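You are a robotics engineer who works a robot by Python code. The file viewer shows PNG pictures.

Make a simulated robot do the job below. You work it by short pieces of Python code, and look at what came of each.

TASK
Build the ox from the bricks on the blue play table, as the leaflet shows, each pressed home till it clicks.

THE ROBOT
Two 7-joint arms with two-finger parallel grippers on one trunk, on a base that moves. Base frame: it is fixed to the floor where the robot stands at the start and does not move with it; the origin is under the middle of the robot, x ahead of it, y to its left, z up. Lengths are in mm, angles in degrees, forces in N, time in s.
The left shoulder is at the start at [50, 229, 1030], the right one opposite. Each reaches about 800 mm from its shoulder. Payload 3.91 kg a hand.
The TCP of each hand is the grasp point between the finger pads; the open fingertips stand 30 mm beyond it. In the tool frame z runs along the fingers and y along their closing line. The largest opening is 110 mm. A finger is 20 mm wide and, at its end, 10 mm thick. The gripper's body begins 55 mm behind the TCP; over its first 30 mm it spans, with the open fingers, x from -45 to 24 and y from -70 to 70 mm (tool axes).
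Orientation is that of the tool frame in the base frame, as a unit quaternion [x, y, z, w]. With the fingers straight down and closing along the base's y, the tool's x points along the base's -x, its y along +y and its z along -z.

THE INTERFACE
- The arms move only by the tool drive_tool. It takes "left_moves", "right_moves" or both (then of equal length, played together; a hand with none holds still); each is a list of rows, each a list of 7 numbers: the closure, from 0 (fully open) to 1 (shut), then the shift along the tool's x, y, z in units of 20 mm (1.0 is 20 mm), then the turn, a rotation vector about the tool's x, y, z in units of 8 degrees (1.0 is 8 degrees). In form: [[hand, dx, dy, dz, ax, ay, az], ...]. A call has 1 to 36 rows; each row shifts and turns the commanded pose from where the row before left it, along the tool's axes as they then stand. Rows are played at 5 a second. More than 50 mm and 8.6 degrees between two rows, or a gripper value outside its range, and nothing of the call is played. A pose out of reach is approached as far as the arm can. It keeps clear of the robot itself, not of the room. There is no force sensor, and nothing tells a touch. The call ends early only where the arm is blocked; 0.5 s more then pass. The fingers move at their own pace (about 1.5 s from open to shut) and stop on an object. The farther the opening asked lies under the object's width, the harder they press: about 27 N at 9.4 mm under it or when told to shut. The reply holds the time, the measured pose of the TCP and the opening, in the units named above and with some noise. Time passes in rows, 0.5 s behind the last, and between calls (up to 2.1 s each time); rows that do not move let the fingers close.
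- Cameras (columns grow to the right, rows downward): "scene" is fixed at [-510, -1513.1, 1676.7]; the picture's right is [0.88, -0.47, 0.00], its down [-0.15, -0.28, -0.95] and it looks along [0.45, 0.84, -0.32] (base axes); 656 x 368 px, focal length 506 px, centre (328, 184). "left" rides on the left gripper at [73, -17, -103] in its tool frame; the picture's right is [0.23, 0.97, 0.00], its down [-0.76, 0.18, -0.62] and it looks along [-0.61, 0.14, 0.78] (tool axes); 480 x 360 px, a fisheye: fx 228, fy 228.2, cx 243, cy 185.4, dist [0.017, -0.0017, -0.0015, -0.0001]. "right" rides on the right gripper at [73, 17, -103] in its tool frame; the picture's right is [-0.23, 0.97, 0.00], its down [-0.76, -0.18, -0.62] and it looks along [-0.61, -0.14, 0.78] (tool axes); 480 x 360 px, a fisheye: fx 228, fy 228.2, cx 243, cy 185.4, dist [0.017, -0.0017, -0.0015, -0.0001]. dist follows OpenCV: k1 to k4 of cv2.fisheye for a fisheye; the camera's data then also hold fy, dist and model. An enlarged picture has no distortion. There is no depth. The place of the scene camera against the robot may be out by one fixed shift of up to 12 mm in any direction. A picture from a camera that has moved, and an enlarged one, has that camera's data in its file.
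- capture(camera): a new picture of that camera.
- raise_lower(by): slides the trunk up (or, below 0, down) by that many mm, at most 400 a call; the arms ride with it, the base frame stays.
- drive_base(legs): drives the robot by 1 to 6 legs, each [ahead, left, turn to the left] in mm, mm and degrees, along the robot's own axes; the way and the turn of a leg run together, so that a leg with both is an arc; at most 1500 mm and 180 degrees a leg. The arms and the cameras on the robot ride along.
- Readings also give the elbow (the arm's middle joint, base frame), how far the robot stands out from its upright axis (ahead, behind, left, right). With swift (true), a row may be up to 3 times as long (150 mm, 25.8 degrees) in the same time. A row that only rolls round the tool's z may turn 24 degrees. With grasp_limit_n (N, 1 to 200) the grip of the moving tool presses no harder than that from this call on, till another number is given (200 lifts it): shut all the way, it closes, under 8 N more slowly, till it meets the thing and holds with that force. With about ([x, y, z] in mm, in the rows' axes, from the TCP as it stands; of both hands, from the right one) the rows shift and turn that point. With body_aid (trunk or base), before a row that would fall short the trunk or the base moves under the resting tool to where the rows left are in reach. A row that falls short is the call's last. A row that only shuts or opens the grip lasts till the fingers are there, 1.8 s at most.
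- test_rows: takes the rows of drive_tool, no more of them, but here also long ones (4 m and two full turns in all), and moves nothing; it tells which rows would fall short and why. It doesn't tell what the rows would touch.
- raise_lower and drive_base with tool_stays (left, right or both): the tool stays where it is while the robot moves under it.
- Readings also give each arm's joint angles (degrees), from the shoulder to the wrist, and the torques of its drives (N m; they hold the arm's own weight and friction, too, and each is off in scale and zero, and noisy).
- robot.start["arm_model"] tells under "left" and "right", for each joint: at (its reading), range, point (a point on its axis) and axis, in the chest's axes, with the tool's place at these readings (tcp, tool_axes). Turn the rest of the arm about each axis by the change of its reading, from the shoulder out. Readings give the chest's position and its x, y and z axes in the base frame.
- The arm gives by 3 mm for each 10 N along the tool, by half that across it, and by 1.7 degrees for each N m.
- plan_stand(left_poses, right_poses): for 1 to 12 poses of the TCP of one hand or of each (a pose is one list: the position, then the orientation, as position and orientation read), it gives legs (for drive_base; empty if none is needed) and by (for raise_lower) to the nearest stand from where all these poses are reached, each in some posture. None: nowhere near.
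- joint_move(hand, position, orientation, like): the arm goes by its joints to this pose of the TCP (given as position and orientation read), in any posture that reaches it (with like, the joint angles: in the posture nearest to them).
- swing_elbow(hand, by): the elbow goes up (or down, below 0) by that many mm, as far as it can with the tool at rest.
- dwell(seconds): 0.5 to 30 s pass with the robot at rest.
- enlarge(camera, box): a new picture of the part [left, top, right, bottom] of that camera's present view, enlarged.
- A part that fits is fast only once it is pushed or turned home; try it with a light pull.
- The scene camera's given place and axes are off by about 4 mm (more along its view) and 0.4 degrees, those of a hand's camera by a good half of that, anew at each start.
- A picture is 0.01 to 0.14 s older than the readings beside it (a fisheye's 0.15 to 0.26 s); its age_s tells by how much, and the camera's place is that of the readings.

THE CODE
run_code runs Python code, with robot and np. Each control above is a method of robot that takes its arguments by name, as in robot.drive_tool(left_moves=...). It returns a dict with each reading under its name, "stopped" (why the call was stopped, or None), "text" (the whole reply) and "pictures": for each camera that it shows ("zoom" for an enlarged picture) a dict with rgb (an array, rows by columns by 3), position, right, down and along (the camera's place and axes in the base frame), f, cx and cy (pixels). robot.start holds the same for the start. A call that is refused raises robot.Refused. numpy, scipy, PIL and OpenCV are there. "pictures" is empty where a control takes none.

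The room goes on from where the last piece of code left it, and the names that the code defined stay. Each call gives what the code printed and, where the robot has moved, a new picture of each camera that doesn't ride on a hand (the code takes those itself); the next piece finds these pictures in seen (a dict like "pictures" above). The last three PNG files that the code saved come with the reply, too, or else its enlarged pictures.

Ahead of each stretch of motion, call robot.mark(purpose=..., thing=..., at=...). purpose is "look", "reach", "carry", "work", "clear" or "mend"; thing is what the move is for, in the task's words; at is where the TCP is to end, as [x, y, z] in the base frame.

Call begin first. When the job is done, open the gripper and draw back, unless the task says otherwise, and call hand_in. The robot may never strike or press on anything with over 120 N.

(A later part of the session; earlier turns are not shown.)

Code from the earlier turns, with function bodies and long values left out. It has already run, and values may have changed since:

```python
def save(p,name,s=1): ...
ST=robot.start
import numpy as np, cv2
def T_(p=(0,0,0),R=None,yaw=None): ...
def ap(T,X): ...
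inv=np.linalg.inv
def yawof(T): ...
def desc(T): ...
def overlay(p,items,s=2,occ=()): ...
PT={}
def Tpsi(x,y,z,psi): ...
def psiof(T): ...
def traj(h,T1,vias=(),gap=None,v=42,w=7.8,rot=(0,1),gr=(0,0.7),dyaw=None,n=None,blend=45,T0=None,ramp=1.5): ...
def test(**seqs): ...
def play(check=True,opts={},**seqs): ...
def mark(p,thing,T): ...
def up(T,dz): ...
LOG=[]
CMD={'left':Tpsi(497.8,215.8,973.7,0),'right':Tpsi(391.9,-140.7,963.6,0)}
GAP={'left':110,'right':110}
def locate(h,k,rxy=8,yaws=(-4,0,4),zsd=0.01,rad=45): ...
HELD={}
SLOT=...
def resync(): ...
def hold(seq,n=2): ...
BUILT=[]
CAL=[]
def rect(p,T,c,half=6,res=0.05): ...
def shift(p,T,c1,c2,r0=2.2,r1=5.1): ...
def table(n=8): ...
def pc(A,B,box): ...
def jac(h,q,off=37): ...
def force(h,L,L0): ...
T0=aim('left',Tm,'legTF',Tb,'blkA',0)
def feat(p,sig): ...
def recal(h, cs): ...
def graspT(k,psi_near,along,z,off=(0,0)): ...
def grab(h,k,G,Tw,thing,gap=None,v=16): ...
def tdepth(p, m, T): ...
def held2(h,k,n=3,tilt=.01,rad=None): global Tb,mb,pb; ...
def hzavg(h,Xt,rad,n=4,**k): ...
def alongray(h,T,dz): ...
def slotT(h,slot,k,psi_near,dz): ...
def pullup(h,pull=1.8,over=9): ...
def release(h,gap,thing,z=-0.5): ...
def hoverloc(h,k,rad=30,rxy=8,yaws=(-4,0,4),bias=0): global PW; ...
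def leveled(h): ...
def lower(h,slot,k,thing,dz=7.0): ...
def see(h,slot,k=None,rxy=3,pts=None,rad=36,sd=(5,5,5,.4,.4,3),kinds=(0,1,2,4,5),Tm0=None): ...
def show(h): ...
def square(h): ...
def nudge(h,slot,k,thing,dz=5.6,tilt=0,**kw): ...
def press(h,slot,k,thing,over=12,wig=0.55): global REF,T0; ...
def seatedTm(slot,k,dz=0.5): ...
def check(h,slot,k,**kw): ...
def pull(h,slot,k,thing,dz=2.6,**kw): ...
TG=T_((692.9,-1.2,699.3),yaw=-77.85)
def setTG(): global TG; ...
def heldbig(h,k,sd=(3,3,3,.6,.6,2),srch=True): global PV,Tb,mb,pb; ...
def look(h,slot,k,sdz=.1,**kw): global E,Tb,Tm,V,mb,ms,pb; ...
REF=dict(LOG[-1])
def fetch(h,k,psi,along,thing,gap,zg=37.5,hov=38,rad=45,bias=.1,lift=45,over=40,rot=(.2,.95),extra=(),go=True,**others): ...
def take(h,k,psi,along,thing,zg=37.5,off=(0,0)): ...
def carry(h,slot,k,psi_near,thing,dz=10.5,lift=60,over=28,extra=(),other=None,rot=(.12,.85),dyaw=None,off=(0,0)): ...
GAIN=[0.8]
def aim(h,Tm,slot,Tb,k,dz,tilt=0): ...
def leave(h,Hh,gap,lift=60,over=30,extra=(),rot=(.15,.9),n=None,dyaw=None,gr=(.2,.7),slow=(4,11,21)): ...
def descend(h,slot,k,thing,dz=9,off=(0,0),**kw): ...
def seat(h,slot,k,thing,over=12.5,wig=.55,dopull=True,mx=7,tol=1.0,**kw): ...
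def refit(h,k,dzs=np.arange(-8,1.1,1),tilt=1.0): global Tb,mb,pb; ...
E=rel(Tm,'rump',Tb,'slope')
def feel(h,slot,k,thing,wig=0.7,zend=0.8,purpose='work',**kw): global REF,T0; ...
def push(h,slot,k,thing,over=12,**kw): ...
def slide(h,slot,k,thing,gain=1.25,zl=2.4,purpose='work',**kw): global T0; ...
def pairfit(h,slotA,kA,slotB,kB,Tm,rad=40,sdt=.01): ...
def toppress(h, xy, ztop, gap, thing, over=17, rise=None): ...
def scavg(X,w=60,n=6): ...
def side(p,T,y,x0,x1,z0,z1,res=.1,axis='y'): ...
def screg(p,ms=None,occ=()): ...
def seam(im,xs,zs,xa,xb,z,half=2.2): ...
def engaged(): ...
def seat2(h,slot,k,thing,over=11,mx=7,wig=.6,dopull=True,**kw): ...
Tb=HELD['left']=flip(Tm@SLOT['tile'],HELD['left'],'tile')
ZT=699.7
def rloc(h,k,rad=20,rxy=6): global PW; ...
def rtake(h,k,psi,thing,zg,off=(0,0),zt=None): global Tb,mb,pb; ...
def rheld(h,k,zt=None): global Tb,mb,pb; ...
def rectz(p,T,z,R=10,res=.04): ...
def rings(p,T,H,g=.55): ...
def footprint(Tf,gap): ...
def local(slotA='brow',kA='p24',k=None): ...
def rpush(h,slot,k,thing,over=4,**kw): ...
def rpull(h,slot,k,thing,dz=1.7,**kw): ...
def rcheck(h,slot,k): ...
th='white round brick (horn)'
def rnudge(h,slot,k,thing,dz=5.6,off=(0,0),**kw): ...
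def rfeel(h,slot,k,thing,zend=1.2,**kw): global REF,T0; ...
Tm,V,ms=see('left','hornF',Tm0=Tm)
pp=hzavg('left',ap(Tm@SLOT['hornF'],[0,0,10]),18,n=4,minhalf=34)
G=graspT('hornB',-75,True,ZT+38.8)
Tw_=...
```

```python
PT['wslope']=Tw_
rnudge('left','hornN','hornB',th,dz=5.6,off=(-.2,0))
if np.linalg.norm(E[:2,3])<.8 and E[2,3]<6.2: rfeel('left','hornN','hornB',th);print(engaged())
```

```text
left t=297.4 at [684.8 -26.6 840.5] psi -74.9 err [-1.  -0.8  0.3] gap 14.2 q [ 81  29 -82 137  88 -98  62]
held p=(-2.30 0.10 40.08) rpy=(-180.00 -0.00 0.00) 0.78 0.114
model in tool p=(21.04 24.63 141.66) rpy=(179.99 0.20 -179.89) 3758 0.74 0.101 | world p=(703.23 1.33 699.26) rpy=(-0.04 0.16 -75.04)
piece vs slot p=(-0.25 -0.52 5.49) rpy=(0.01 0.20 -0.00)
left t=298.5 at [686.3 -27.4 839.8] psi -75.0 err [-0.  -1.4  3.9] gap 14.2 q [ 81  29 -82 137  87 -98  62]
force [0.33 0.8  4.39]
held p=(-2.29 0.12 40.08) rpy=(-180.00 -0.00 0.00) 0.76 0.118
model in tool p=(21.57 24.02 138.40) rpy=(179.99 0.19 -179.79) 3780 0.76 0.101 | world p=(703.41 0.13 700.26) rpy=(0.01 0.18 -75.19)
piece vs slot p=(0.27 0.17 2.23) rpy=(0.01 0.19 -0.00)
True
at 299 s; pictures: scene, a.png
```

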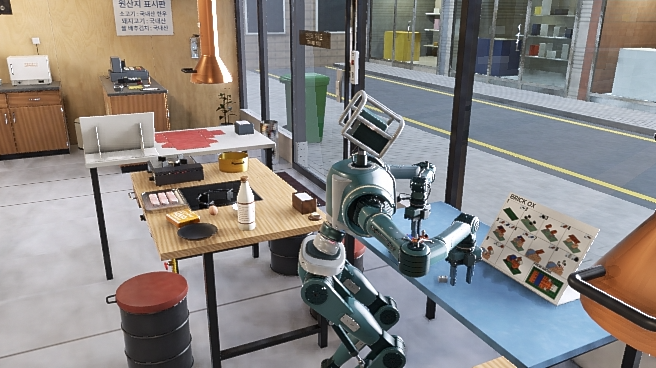

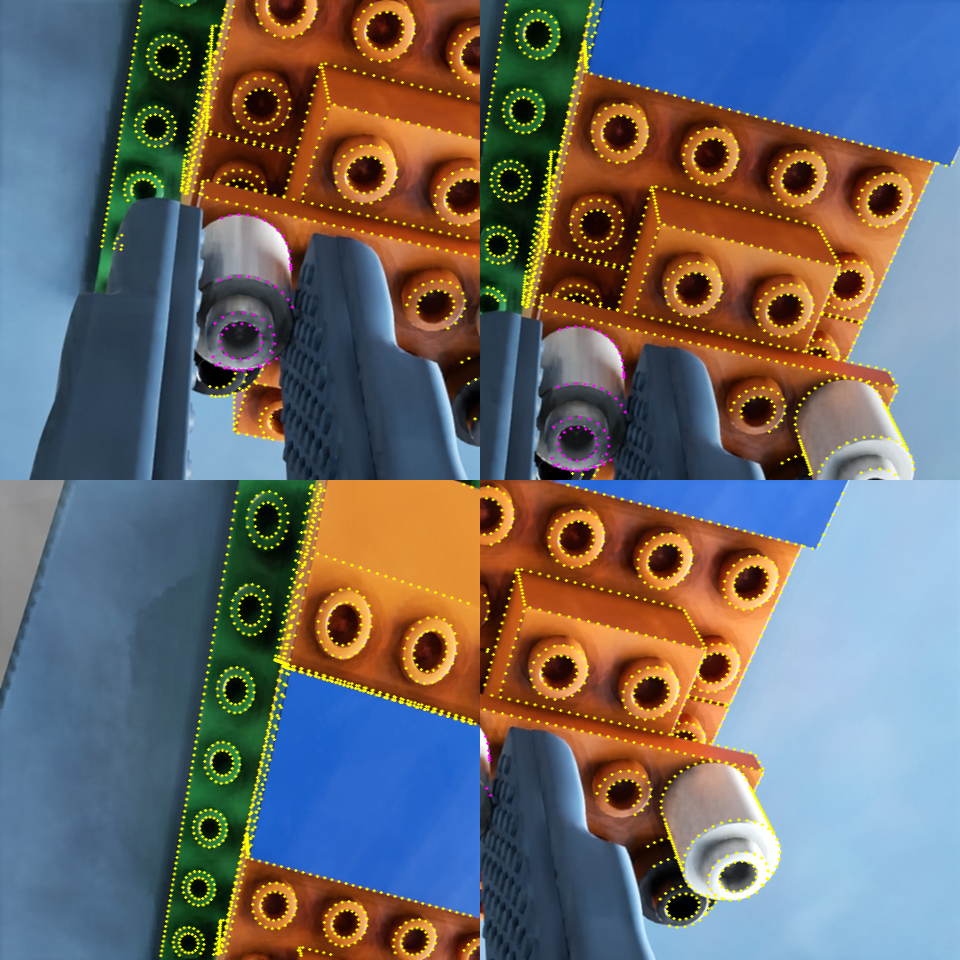

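```python
rpush('left','hornN','hornB',th,over=4.2);local(k=1)
if E[2,3]<.5: rpull('left','hornN','hornB',th,dz=2.0)
```

```text
left t=299.4 at [686.2 -28.2 836. ] psi -75.0 err [-0.1 -2.2  5.5] gap 14.2 q [ 81  29 -83 136  87 -98  62]
force [-0.06  1.2  10.55]
held p=(-2.27 0.12 40.08) rpy=(-180.00 -0.00 0.00) 0.75 0.121
model in tool p=(21.66 24.03 135.61) rpy=(179.98 0.17 -179.79) 3748 0.75 0.103 | world p=(704.03 -0.05 700.63) rpy=(0.09 0.05 -75.20)
piece vs slot p=(0.29 0.15 -0.55) rpy=(0.02 0.17 -0.00)
local [-0.07 -0.01  0.  ] 72 0.97 0.056
left t=300.3 at [684.4 -27.4 837.1] psi -75.0 err [-1.9 -1.4  0.4] gap 14.2 q [ 81  29 -82 137  87 -98  62]
force [ 0.27  0.6  -3.33]
held p=(-2.36 0.02 40.08) rpy=(180.00 0.00 0.00) 0.7 0.13
model in tool p=(21.32 24.04 135.69) rpy=(179.89 0.29 -179.50) 3735 0.77 0.101 | world p=(702.05 0.25 701.83) rpy=(-0.21 0.10 -75.49)
piece vs slot p=(0.39 0.00 -0.56) rpy=(0.11 0.29 -0.00)
PULL: hand rose 1.3, slot fell away from the hand by -0.01, gap -0.56
at 300 s; pictures: scene, a.png
```

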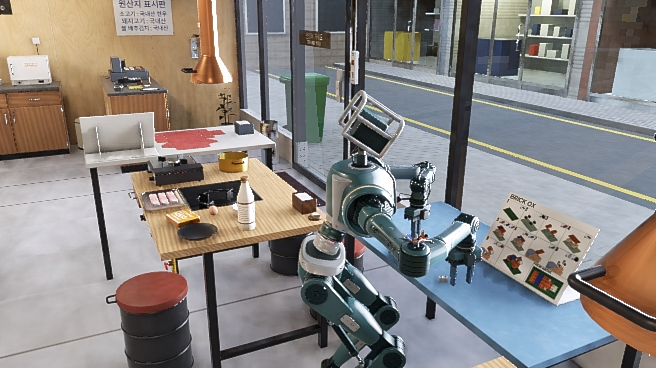

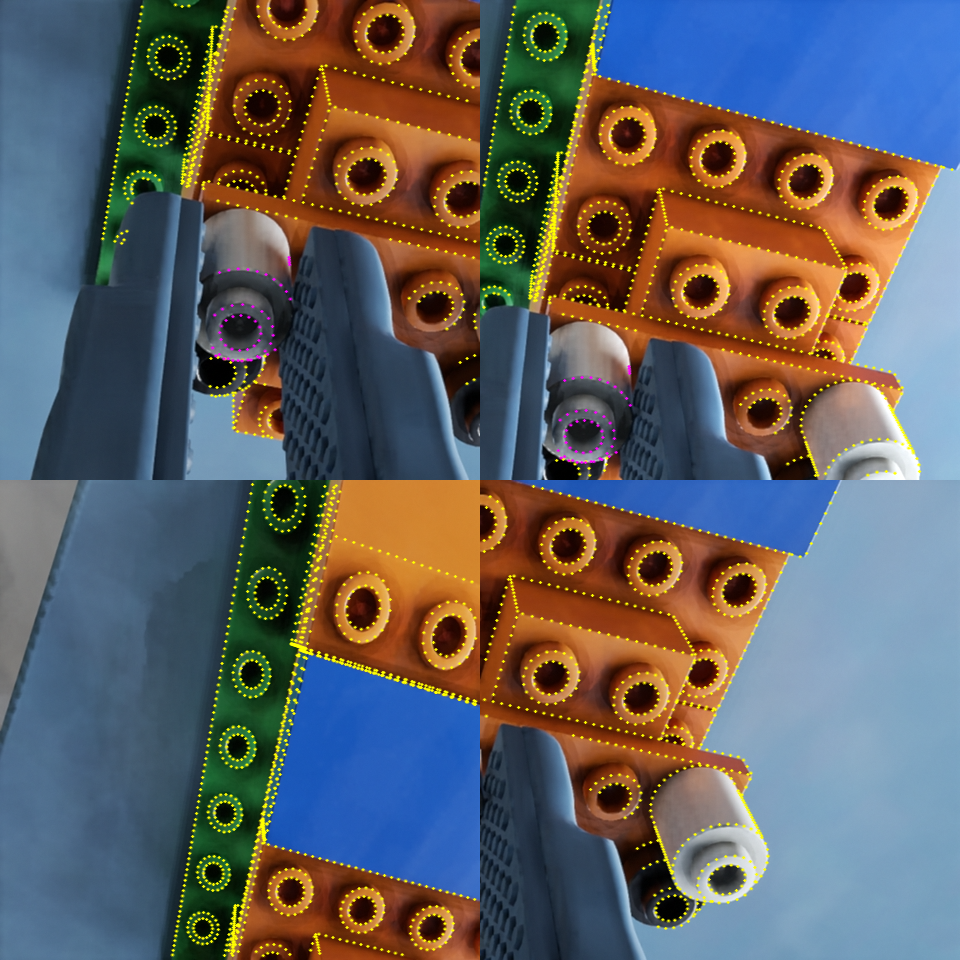

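```python
release('left',37,th,z=0.4)
BUILT.append(('hornB','hornN'))
Tm,V,ms=see('left','hornN',Tm0=Tm);setTG();print(desc(TG));local()
rcheck('left','hornN','hornB')
pp=hzavg('left',ap(Tm@SLOT['hornN'],[0,0,10]),18,n=4,minhalf=34);save(rings(pp,Tm@SLOT['hornN'],19.2,g=1.2),'c.png')
th='orange 2x2 brick (head)'
PT['or22']=T_((1020.5,41.7,ZT),yaw=66.2)
G=graspT('or22',-114,False,ZT+36);print(psiof(G));mark('reach',th,G)
play(left=hold(leave('left',up(G,32),54,lift=42,over=40,rot=(.25,.95),gr=(.3,.75),extra=([790,-8,872],))))
hoverloc('left','or22',rad=30,bias=.1)
```

```text
left t=301.2 at [686.  -27.6 834.7] psi -75.0 err [-0.3 -1.6 -0.4] gap 36.4 q [ 81  29 -83 137  87 -98  62]
model in tool p=(21.27 24.10 135.24) rpy=(-179.94 0.29 -179.64) 4253 0.72 0.109 | world p=(702.77 1.04 699.98) rpy=(0.02 0.14 -75.33)
p=(702.77 1.04 699.30) rpy=(0.00 0.00 -75.33)
local [-0.05 -0.01  0.  ] 91 0.89 0.082
apparent offset [ 0.04 -0.11  0.  ] 0.91 0.102
-113.79999999999995
left t=304.5 at [1020.    41.3  767. ] psi -113.9 err [-0.5 -0.4 -0.7] gap 54.0 q [ 76  50 -81  86  81 -87 -49]
left or22 p=(1020.74 40.35 699.70) rpy=(0.00 0.00 66.11) 0.64 0.81 0.104
p=(1020.79 40.46 699.92) rpy=(0.00 0.00 66.17) {'n': 291, 'good': 0.83, 'rms': 0.098, 'sd': array([0.03, 0.12, 0.24, 0.01, 0.01, 0.13])} moved [ 0.3 -1.2  0.2]
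at 305 s; pictures: scene, c.png, b.png
```

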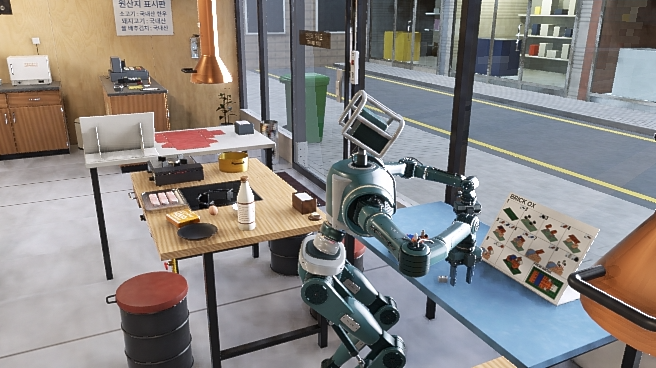

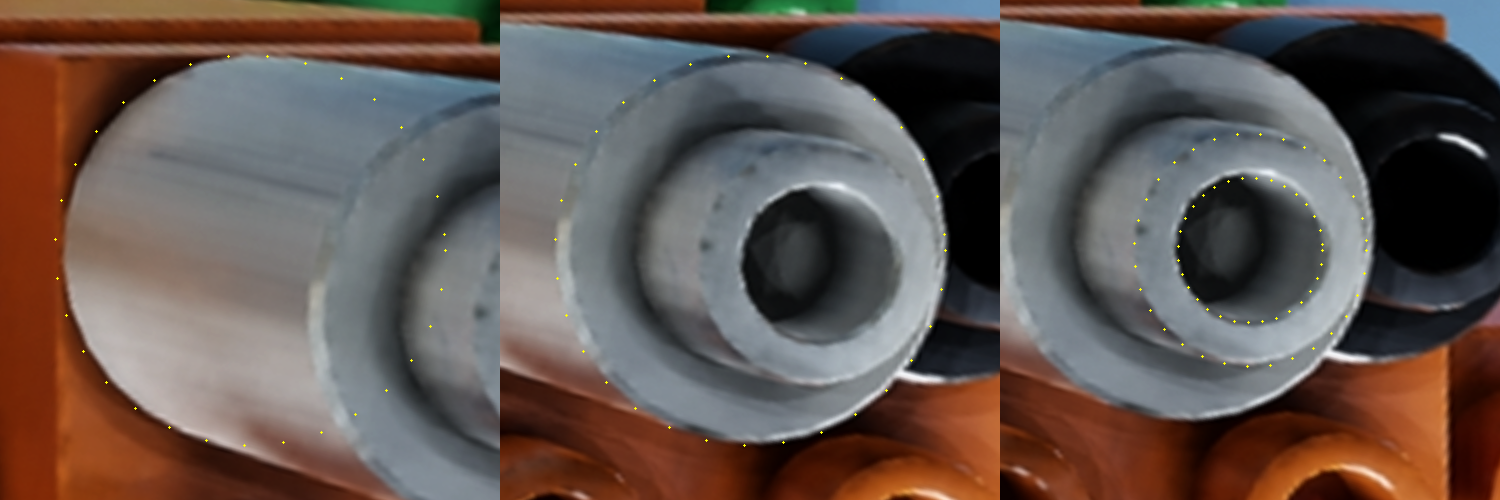

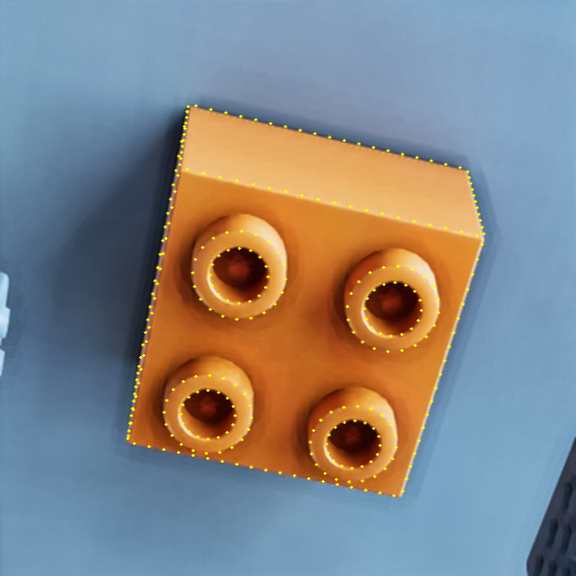

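```python
take('left','or22',-114,False,th,zg=36)
if abs(ST['left_finger_gap']-31)<2:
    psi=yawof(TG)-90;T1=slotT('left','head','or22',psi,12.5);print(desc(T1),psiof(T1))
    carry('left','head','or22',psi,th,dz=12.5,lift=50,over=28,off=(18,0),extra=([800,-42,T1[2,3]+28],))
    look('left','head','or22',rxy=4)
```

```text
left t=306.3 at [1021.5   40.9  735.5] psi -113.4 err [-0.2 -0.1  0.1] gap 30.1 q [ 72  49 -82  83  79 -83 -49]
held (edges) p=(-1.33 -0.17 35.70) rpy=(180.00 -0.00 -0.01) {'n': 230, 'good': 0.87, 'rms': 0.094, 'sd': array([0.11, 0.04, 0.18, 0.01, 0.01, 0.12])}
held (studs 4) p=(-1.20 -0.21 35.49) rpy=(180.00 -0.00 -0.01)
pitch 0.07835720775086884
held (edges) p=(-1.40 -0.20 35.87) rpy=(180.00 -0.08 0.01) {'n': 230, 'good': 0.87, 'rms': 0.092, 'sd': array([0.11, 0.04, 0.18, 0.01, 0.01, 0.12])}
held (studs 4) p=(-1.35 -0.22 35.79) rpy=(180.00 -0.08 0.01)
p=(712.21 -29.78 843.63) rpy=(180.00 0.00 14.68) -165.3236114304275
left t=309.0 at [716.3 -48.7 844.6] psi -165.3 err [-0.5 -1.5  1. ] gap 30.1 q [ 82  29 -81 130  88 -98 -36]
held p=(-1.46 -0.16 35.83) rpy=(180.00 -0.08 0.05) 0.79 0.103
model in tool p=(-0.70 -49.24 146.24) rpy=(-179.90 0.48 90.00) 5199 0.62 0.129 | world p=(702.33 0.35 699.86) rpy=(0.04 0.02 -75.28)
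piece vs slot p=(18.00 -0.56 13.99) rpy=(-0.18 0.48 -0.05)
at 309 s; pictures: scene, a.png
```

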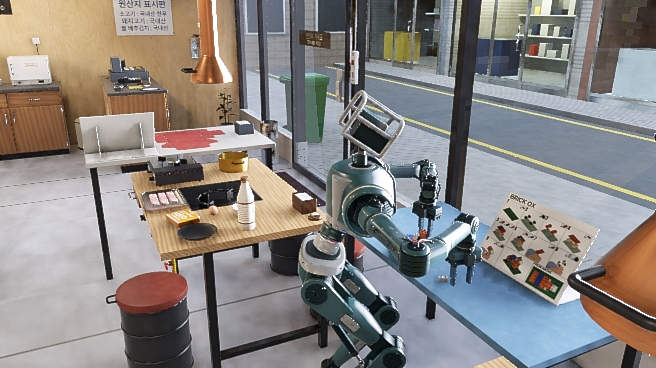

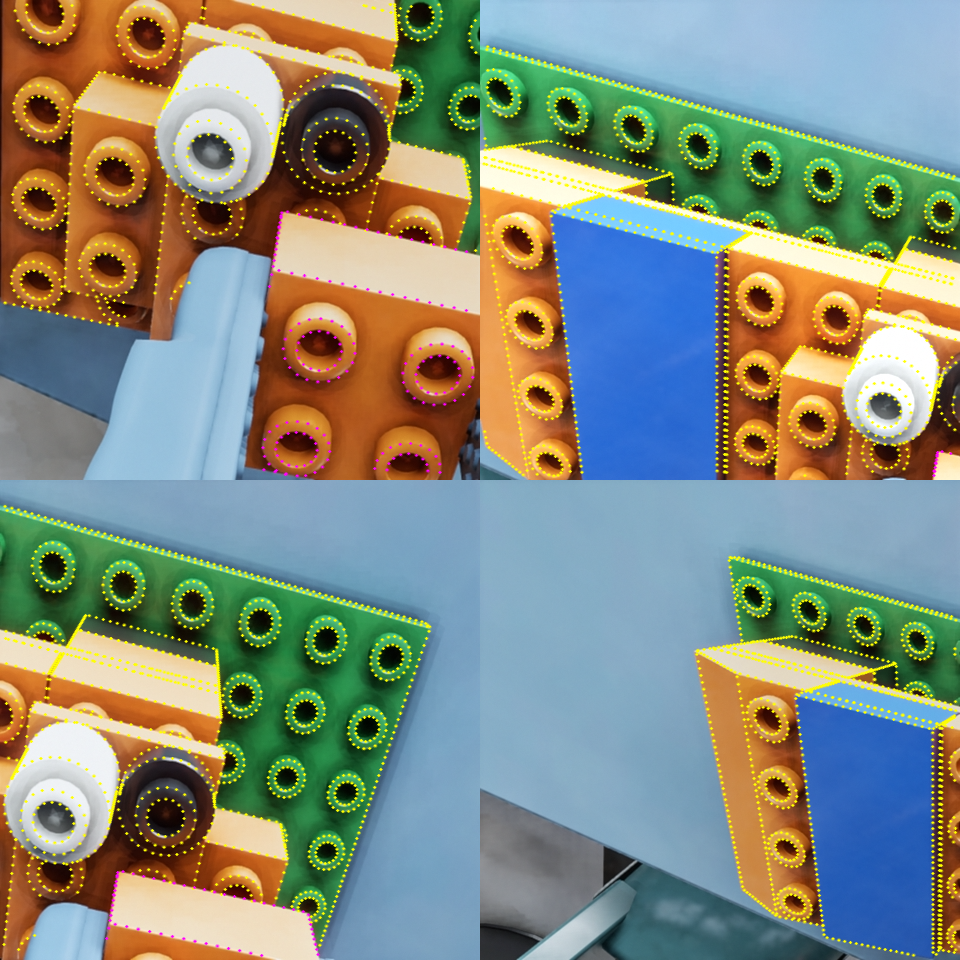

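```python
def goto(h,slot,k,thing,off,dz,n=3,tilt=0,sdz=.1,**kw):
    g=GAIN[0];GAIN[0]=1;T1=aim(h,Tm,slot,Tb,k,dz,tilt=tilt);GAIN[0]=g;T1[:3,3]+=TG[:3,:3]@np.r_[off,0];Tend=up(T1,-dz);Tend[:3,3]-=TG[:3,:3]@np.r_[off,0];mark('carry',thing,Tend)
    d=T1[:3,3]-CMD[h][:3,3];S=[]
    for f in np.linspace(0,1,n+1)[1:]:
        f=f*f*(3-2*f);T=T1.copy();T[:3,3]-=d*(1-f);S.append((T,GAP[h]))
    play(**{h:hold(S,2)},check=False);look(h,slot,k,sdz=sdz,Tm0=inv(inv(CAL[-1]['cmd'])@CMD[h])@Tm,**kw)
goto('left','head','or22',th,(11,0),9.5,n=3,tilt=.8)
```

```text
left t=310.1 at [714.8 -40.  838.9] psi -165.3 err [-0.6  0.1 -0.1] gap 30.1 q [ 82  31 -82 132  87 -98 -35]
held p=(-1.45 -0.16 35.84) rpy=(180.00 -0.08 0.05) 0.77 0.106
model in tool p=(-1.43 -43.32 140.01) rpy=(-179.97 -0.25 89.99) 4549 0.63 0.124 | world p=(703.05 1.07 699.66) rpy=(0.10 0.04 -75.32)
piece vs slot p=(10.71 0.04 8.35) rpy=(-0.11 -0.25 -0.06)
at 310 s; pictures: scene, a.png
```

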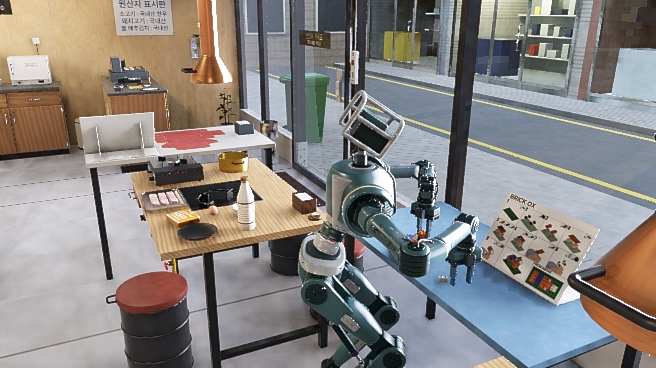

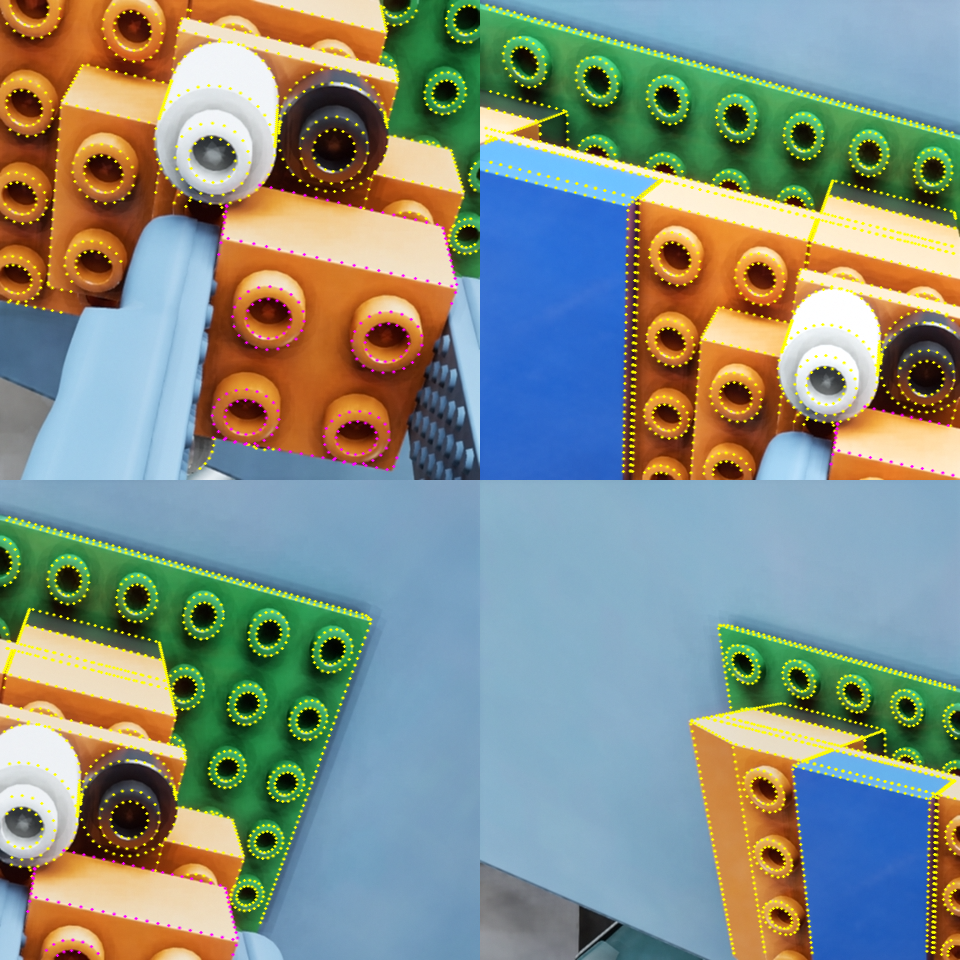

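```python
goto('left','head','or22',th,(0,0),7.0,n=4)
```

```text
left t=311.4 at [710.7 -31.  838.4] psi -165.3 err [-1.9 -1.2  0.8] gap 30.1 q [ 81  32 -82 134  87 -98 -34]
held p=(-1.44 -0.16 35.82) rpy=(180.00 -0.08 0.02) 0.77 0.106
model in tool p=(-1.08 -33.35 138.70) rpy=(-179.96 -0.27 89.99) 4829 0.63 0.125 | world p=(702.61 1.96 699.68) rpy=(0.10 0.12 -75.36)
piece vs slot p=(0.70 -0.29 7.04) rpy=(-0.12 -0.27 -0.04)
at 311 s; pictures: scene, a.png
```

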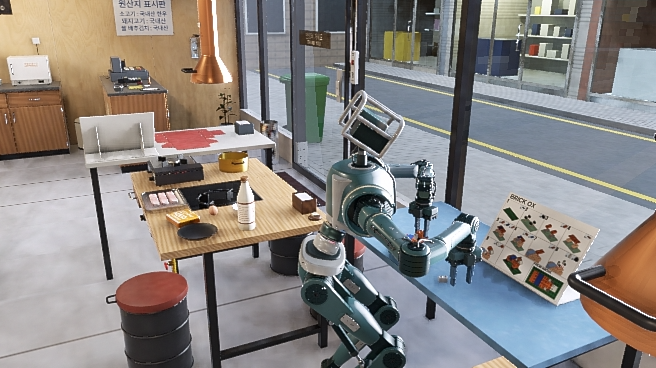

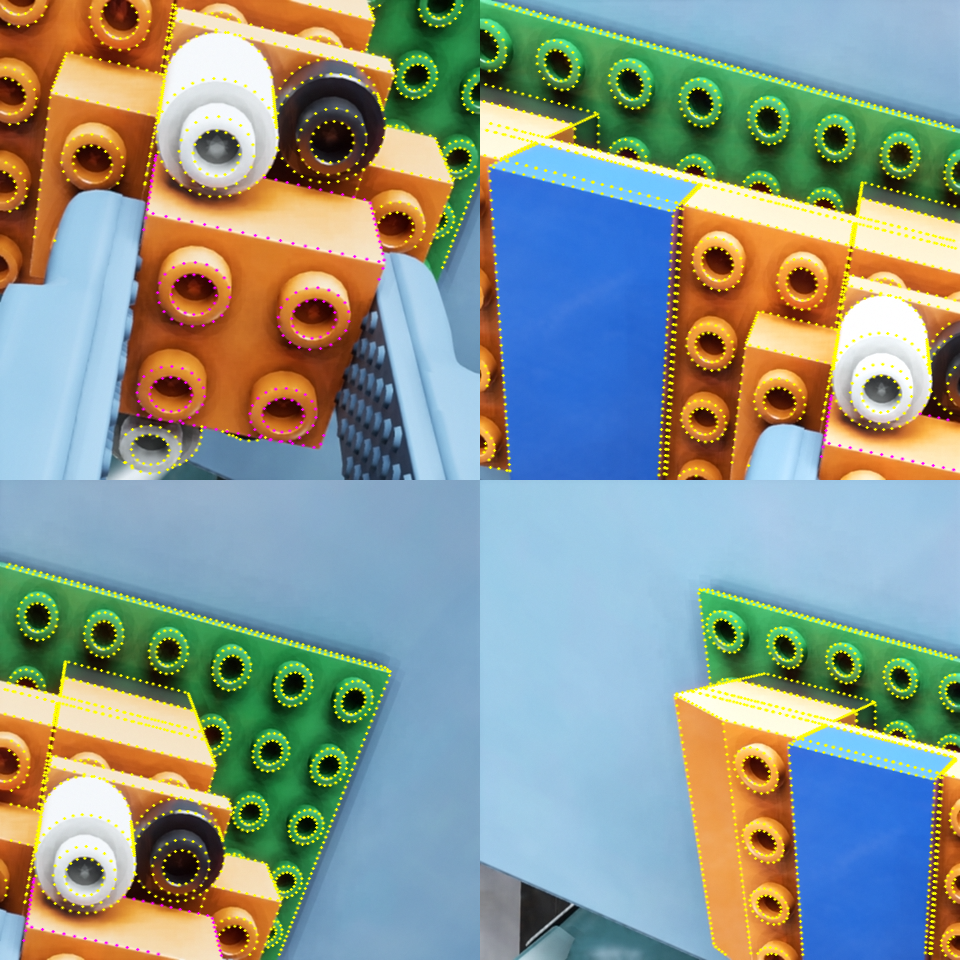

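```python
def rfeel(h,slot,k,thing,zend=1.2,**kw):
    global T0,REF
    T0=aim(h,Tm,slot,Tb,k,0);REF=dict(LOG[-1]);mark('work',thing,T0);z0=CMD[h][2,3]-T0[2,3]
    play(**{h:[(up(T0,z),GAP[h]) for z in(6.2,5.4,4.6,3.8,2.9,2.0,zend) if z<z0-.3]},check=False);print('force',force(h,ST,REF)[0])
    look(h,slot,k,sdz=.05,sd=(5,5,5,1,1,3),Tm0=seatedTm(slot,k,2.6),rxy=3,**kw)
rfeel('left','head','or22',th,zend=1.0);print(engaged())
```

```text
left t=313.0 at [711.3 -29.7 834.2] psi -165.3 err [-1.5 -0.6  2.6] gap 30.1 q [ 81  33 -82 134  86 -97 -35]
force [ 0.54 -1.11  5.93]
held p=(-1.42 -0.17 35.82) rpy=(180.00 -0.08 -0.00) 0.75 0.109
model in tool p=(-1.32 -32.63 134.49) rpy=(-180.00 -0.30 89.89) 4832 0.61 0.127 | world p=(702.04 1.80 699.97) rpy=(0.07 0.12 -75.20)
piece vs slot p=(-0.06 -0.16 2.83) rpy=(-0.09 -0.30 -0.11)
True
at 313 s; pictures: scene, a.png
```

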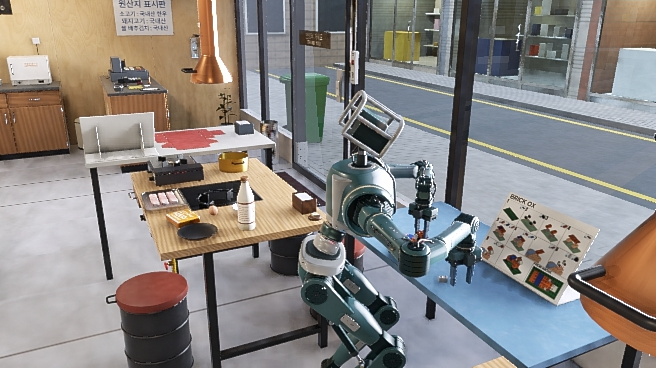

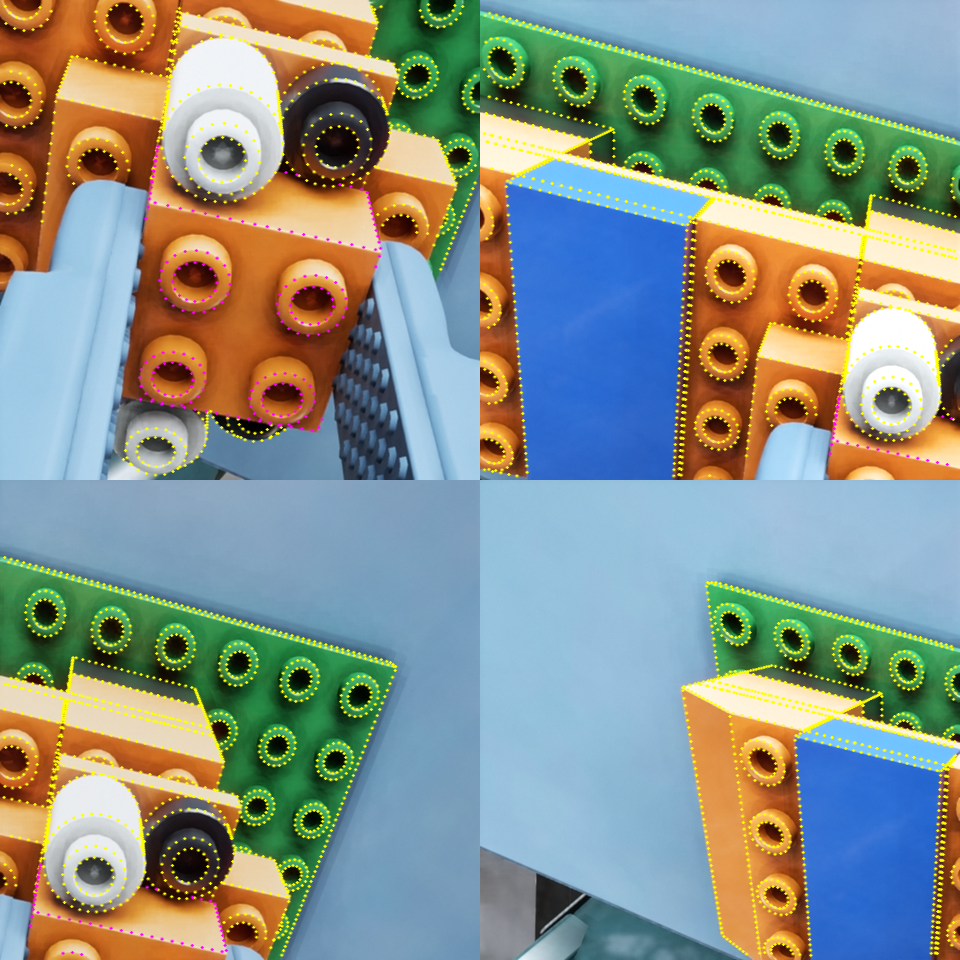

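```python
push('left','head','or22',th,over=10)
if E[2,3]<.6: pull('left','head','or22',th,dz=2.8)
```

```text
left t=314.1 at [711.7 -29.3 830.1] psi -165.3 err [-1.1 -0.2  9.5] gap 30.1 q [ 80  32 -83 134  85 -97 -35]
force [-0.11 -0.44 19.48]
refit p=(-1.19 -0.15 35.36) rpy=(-180.00 -0.08 -0.02) {'n': 223, 'good': 0.79, 'rms': 0.098, 'sd': array([0.11, 0.04, 0.18, 0.01, 0.01, 0.12])}
held p=(-1.18 -0.19 35.41) rpy=(-180.00 -0.08 -0.08) 0.8 0.097
model in tool p=(-1.55 -32.55 131.15) rpy=(179.85 -0.24 89.87) 4800 0.62 0.126 | world p=(702.78 1.61 699.52) rpy=(0.08 0.04 -75.15)
piece vs slot p=(-0.04 0.05 -0.13) rpy=(0.06 -0.24 -0.05)
left t=315.1 at [714.  -29.5 833.5] psi -165.3 err [ 1.2 -0.4  0.1] gap 30.1 q [ 81  33 -82 134  86 -97 -35]
held p=(-1.26 -0.17 35.48) rpy=(-180.00 -0.08 0.08) 0.77 0.1
model in tool p=(-1.55 -32.50 131.15) rpy=(179.86 -0.20 89.87) 4778 0.63 0.125 | world p=(704.30 0.81 702.23) rpy=(-0.14 -0.07 -75.19)
piece vs slot p=(-0.00 -0.01 -0.21) rpy=(0.05 -0.20 -0.21)
PULL: hand rose 3.4, model rose 2.8, gap -0.21
at 315 s; pictures: scene, a.png
```

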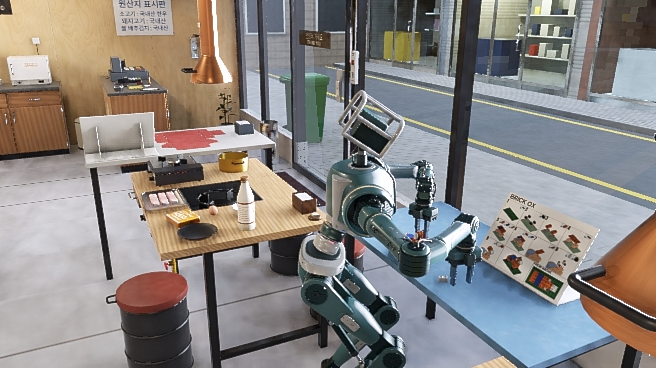

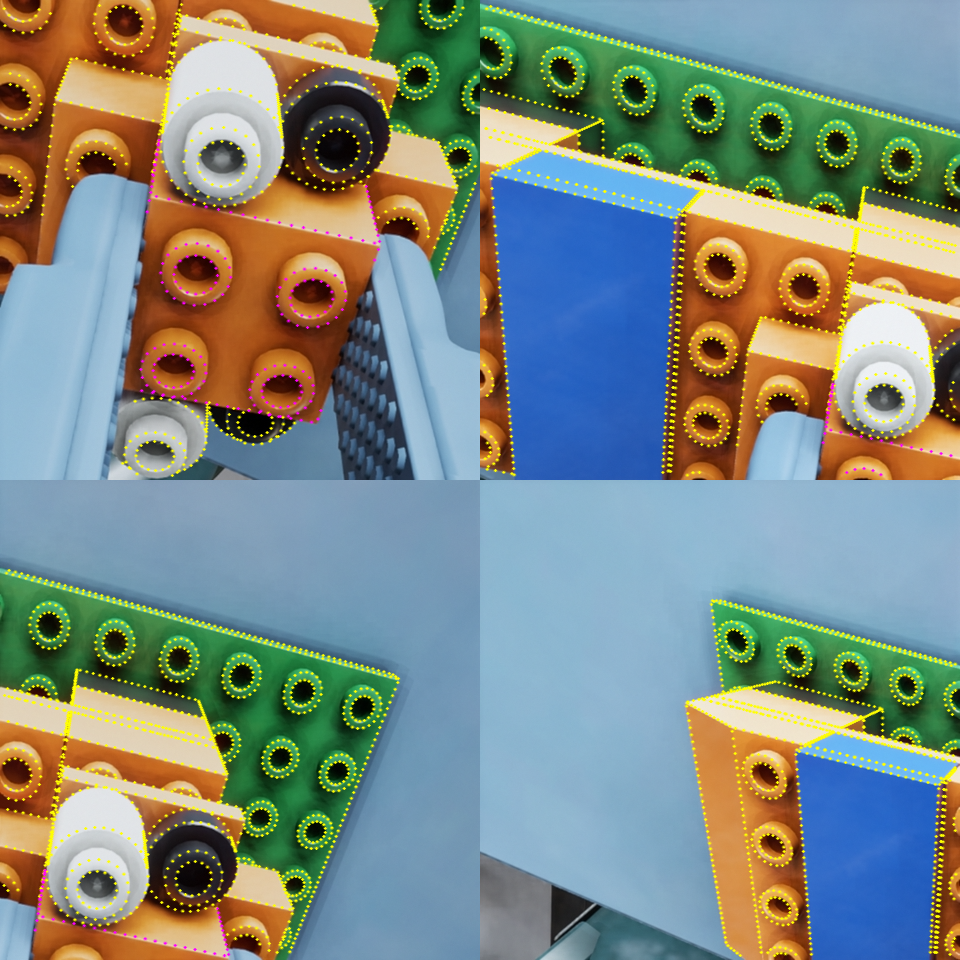

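```python
release('left',54,th,z=-0.3)
BUILT.append(('or22','head'))
Tm,V,ms=see('left','head',Tm0=Tm);setTG();print(desc(TG))
th='white 2x2 slope (nose)'
G=graspT('wslope',-120,False,ZT+36.5,off=(3.3,0));print(desc(G),psiof(G))
s=hold(leave('left',up(G,32),54,lift=44,over=50,rot=(.3,.95),gr=(.3,.75),extra=([700,-120,872],)))
T1=Tpsi(*ap(TG,[60.7,0,89.6+36.5]),yawof(TG)-180)
print(test(left=s))
print(test(left=[(up(G,32),54),(G,54),(up(G,100),54),(Tpsi(700,-130,860,-190),54),(up(T1,30),54),(up(T1,-10),54)]))
```

```text
left t=316.0 at [713.2 -30.6 832.5] psi -165.3 err [ 0.4 -1.5  2.2] gap 53.4 q [ 80  33 -82 134  86 -97 -35]
model in tool p=(-1.31 -32.98 132.03) rpy=(-179.94 -0.34 89.82) 5069 0.62 0.127 | world p=(703.65 0.69 700.00) rpy=(0.10 0.04 -75.18)
p=(703.65 0.69 699.30) rpy=(0.00 0.00 -75.18)
p=(679.12 -215.81 736.20) rpy=(180.00 0.00 60.28) -119.72247470222868
every row is in reach
every row is in reach
at 316 s; pictures: scene, 1407_zoom.png, 1408_zoom.png, 1409_zoom.png
```

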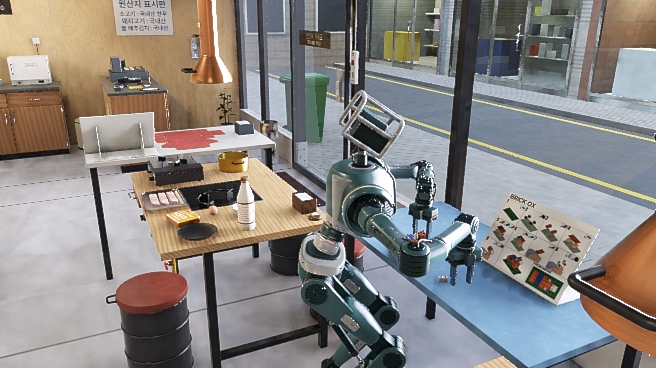

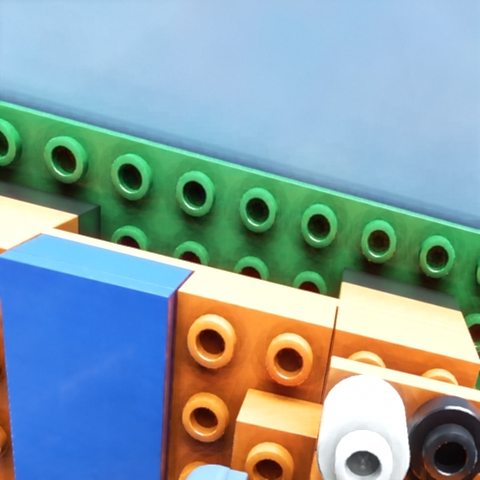

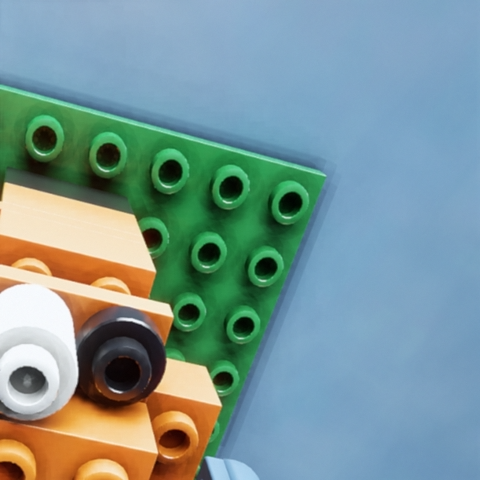

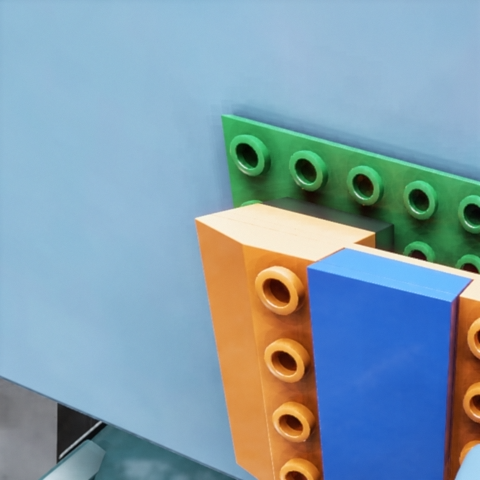

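```python
print([ap(inv(TG),ap(T,[0,0,30])).round(0).tolist() for T,g in s[:9]])
mark('reach',th,G);play(left=s)
hoverloc('left','wslope',rad=30,bias=.1)
```

```text
[[31.0, 1.0, 105.0], [31.0, 1.0, 112.0], [31.0, 1.0, 122.0], [32.0, 1.0, 132.0], [58.0, -10.0, 144.0], [94.0, -25.0, 143.0], [119.0, -36.0, 136.0], [141.0, -48.0, 125.0], [162.0, -58.0, 110.0]]
left t=319.1 at [ 678.9 -217.4  767.7] psi -119.7 err [-0.2 -1.6 -0.5] gap 53.4 q [ 77  -1 -90  94  77 -91   5]
left wslope p=(680.13 -213.17 699.70) rpy=(0.00 0.00 60.24) 0.6 0.92 0.098
p=(680.23 -212.92 700.34) rpy=(-0.00 0.00 60.22) {'n': 226, 'good': 0.87, 'rms': 0.087, 'sd': array([0.05, 0.12, 0.25, 0.01, 0.01, 0.15])} moved [-0.5  0.   0.6]
at 319 s; pictures: scene, b.png
```

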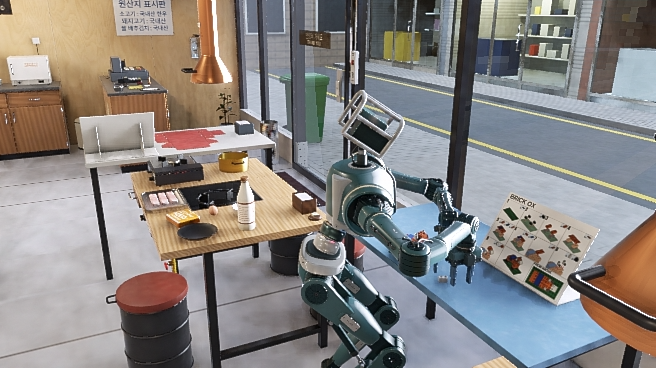

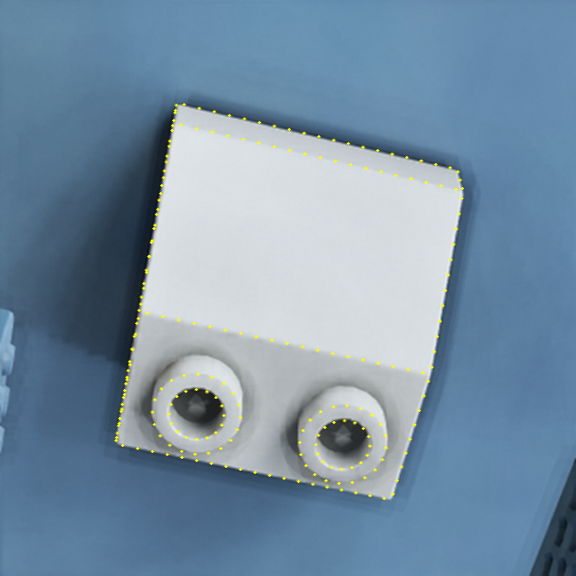

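```python
take('left','wslope',-120,False,th,zg=36.3,off=(3.5,0))
T1=slotT('left','nose','wslope',-255,0);print(desc(T1),psiof(T1));footprint(inv(TG)@T1,31.6)
```

```text
left t=320.9 at [ 677.9 -216.   736.9] psi -119.7 err [-0.9 -1.   0.2] gap 30.7 q [ 74  -1 -93  92  74 -88   4]
held (edges) p=(3.40 -0.22 36.18) rpy=(180.00 -0.00 0.12) {'n': 171, 'good': 0.82, 'rms': 0.104, 'sd': array([0.12, 0.05, 0.2 , 0.01, 0.01, 0.15])}
held (studs 2) p=(2.80 -0.09 37.10) rpy=(180.00 -0.00 0.12)
pitch 0.16153765136583426
held (edges) p=(3.37 -0.21 36.18) rpy=(180.00 -0.16 0.09) {'n': 170, 'good': 0.86, 'rms': 0.102, 'sd': array([0.12, 0.05, 0.2 , 0.01, 0.01, 0.15])}
held (studs 2) p=(2.76 -0.08 37.11) rpy=(180.00 -0.16 0.09)
p=(719.07 -58.15 825.54) rpy=(180.00 0.00 -75.09) 104.9122346303364
[[50.9, -16.0, 96.2], [50.9, -26.0, 96.2], [70.9, -15.9, 96.2], [70.9, -25.9, 96.2]]
[[50.8, 15.6, 96.2], [50.8, 25.6, 96.2], [70.8, 15.7, 96.2], [70.8, 25.7, 96.2]]
at 321 s; pictures: scene, a.png
```

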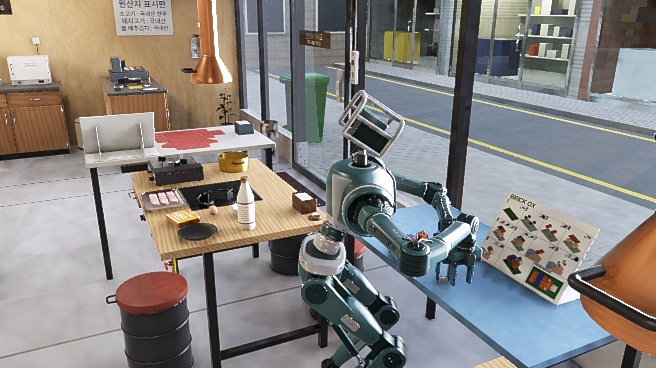

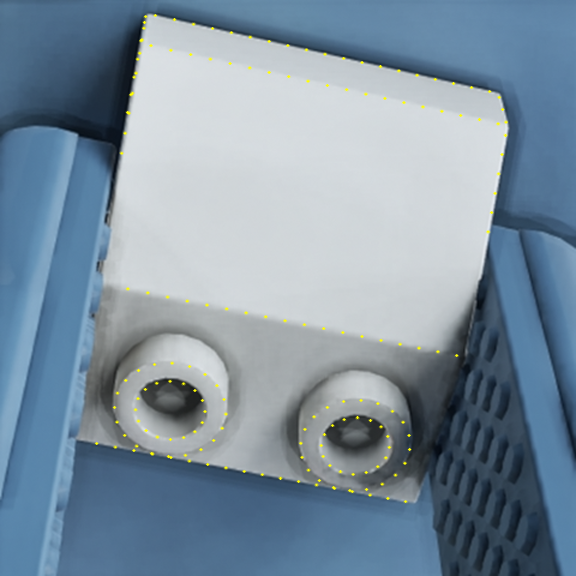

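```python
T1=slotT('left','nose','wslope',-255,11);Tend=up(T1,-11);T1[:3,3]+=TG[:3,:3]@[6,0,0];c=CMD['left'][:3,3]
dy=(psiof(T1)-psiof(CMD['left']))%360-360;print(dy)
s=hold(traj('left',T1,vias=[c+[0,0,55],T1[:3,3]+TG[:3,:3]@[28,0,10]],rot=(.06,.88),blend=30,dyaw=dy),2)
print(len(s));print([ap(inv(TG),ap(T,[0,0,36.6])).round(0).tolist()+[round(psiof(T))] for T,g in s])
print(test(left=s))
mark('carry',th,Tend);play(left=s)
look('left','nose','wslope',rxy=4)
```

```text
-135.40091230807786
22
[[202.0, -79.0, 13.0, -120], [202.0, -79.0, 22.0, -126], [202.0, -79.0, 33.0, -134], [199.0, -77.0, 42.0, -142], [195.0, -74.0, 51.0, -150], [189.0, -70.0, 58.0, -157], [182.0, -65.0, 64.0, -165], [175.0, -59.0, 69.0, -173], [168.0, -54.0, 73.0, 179], [160.0, -48.0, 77.0, 171], [152.0, -43.0, 81.0, 164], [145.0, -37.0, 85.0, 156], [137.0, -31.0, 89.0, 148], [129.0, -26.0, 93.0, 140], [122.0, -20.0, 97.0, 132], [114.0, -14.0, 101.0, 125], [106.0, -9.0, 104.0, 117], [97.0, -5.0, 106.0, 109], [78.0, -0.0, 105.0, 105], [67.0, -0.0, 101.0, 105], [67.0, -0.0, 101.0, 105], [67.0, -0.0, 101.0, 105]]
every row is in reach
left t=325.4 at [720.6 -65.6 835. ] psi 105.0 err [-0.  -1.6 -1.5] gap 30.7 q [  86   28  -87  126   88  -93 -127]
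held p=(3.17 -0.22 36.59) rpy=(180.00 -0.16 0.09) 0.86 0.1
model in tool p=(-66.66 -1.76 136.69) rpy=(-179.95 0.16 -0.04) 1830 0.77 0.098 | world p=(704.48 1.09 699.41) rpy=(-0.00 0.21 -75.05)
piece vs slot p=(6.11 -1.51 10.31) rpy=(-0.05 0.32 -0.13)
at 325 s; pictures: scene, a.png
```

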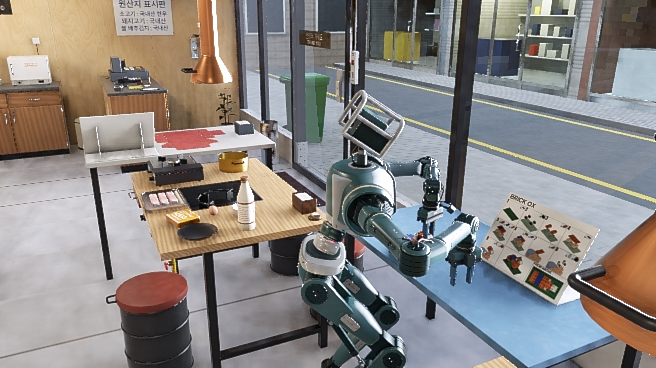

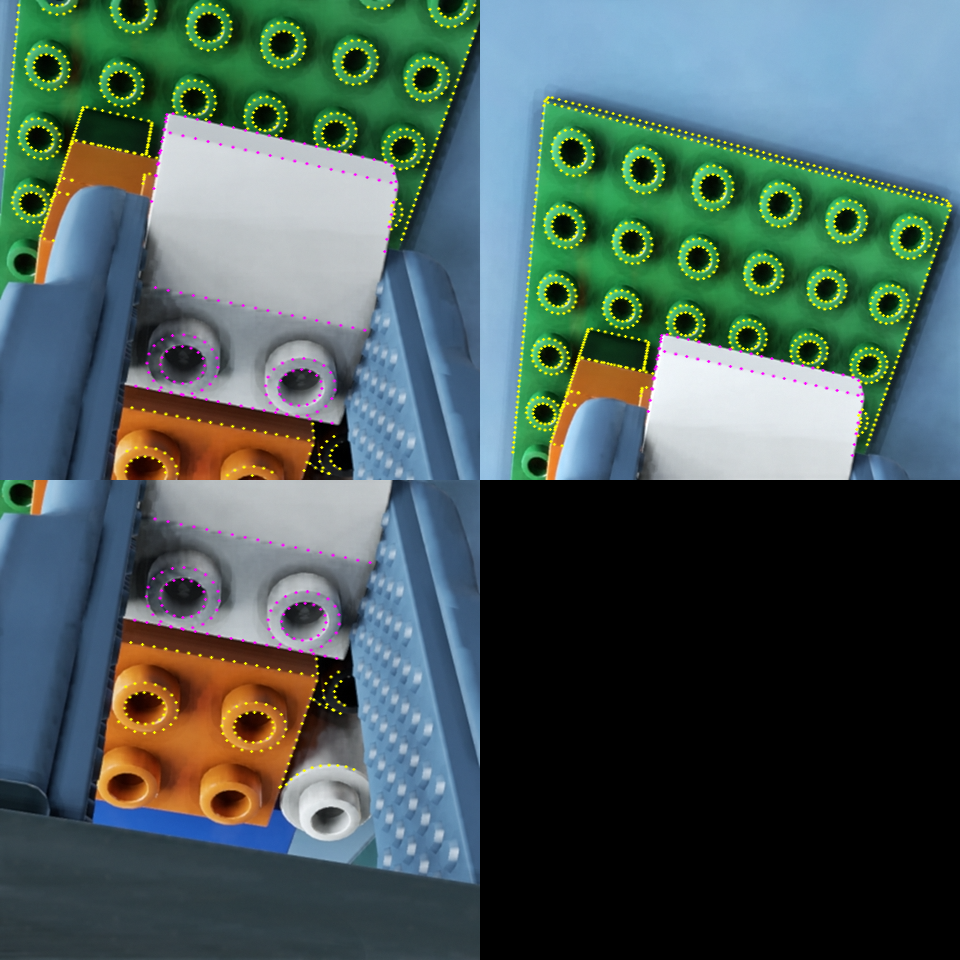

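```python
HELD['left']=Tb
local('head','or22',k=1)
goto('left','nose','wslope',th,(0.1,0),6.3,n=4,tilt=.7);local('head','or22',k=1)
```

```text
local [ 0.1   0.02 -0.  ] 93 0.88 0.076
left t=326.7 at [720.4 -58.4 831.5] psi 105.0 err [-0.1 -0.8 -1. ] gap 30.7 q [  86   28  -88  127   88  -93 -126]
held p=(3.20 -0.23 36.54) rpy=(180.00 -0.16 0.09) 0.84 0.101
model in tool p=(-61.01 0.22 133.58) rpy=(-179.97 0.22 0.05) 2483 0.75 0.099 | world p=(704.52 1.35 699.05) rpy=(0.01 0.17 -75.16)
piece vs slot p=(0.58 0.56 7.20) rpy=(-0.03 0.38 -0.04)
local [ 0.01 -0.01 -0.  ] 140 0.83 0.08
at 327 s; pictures: scene, a.png
```

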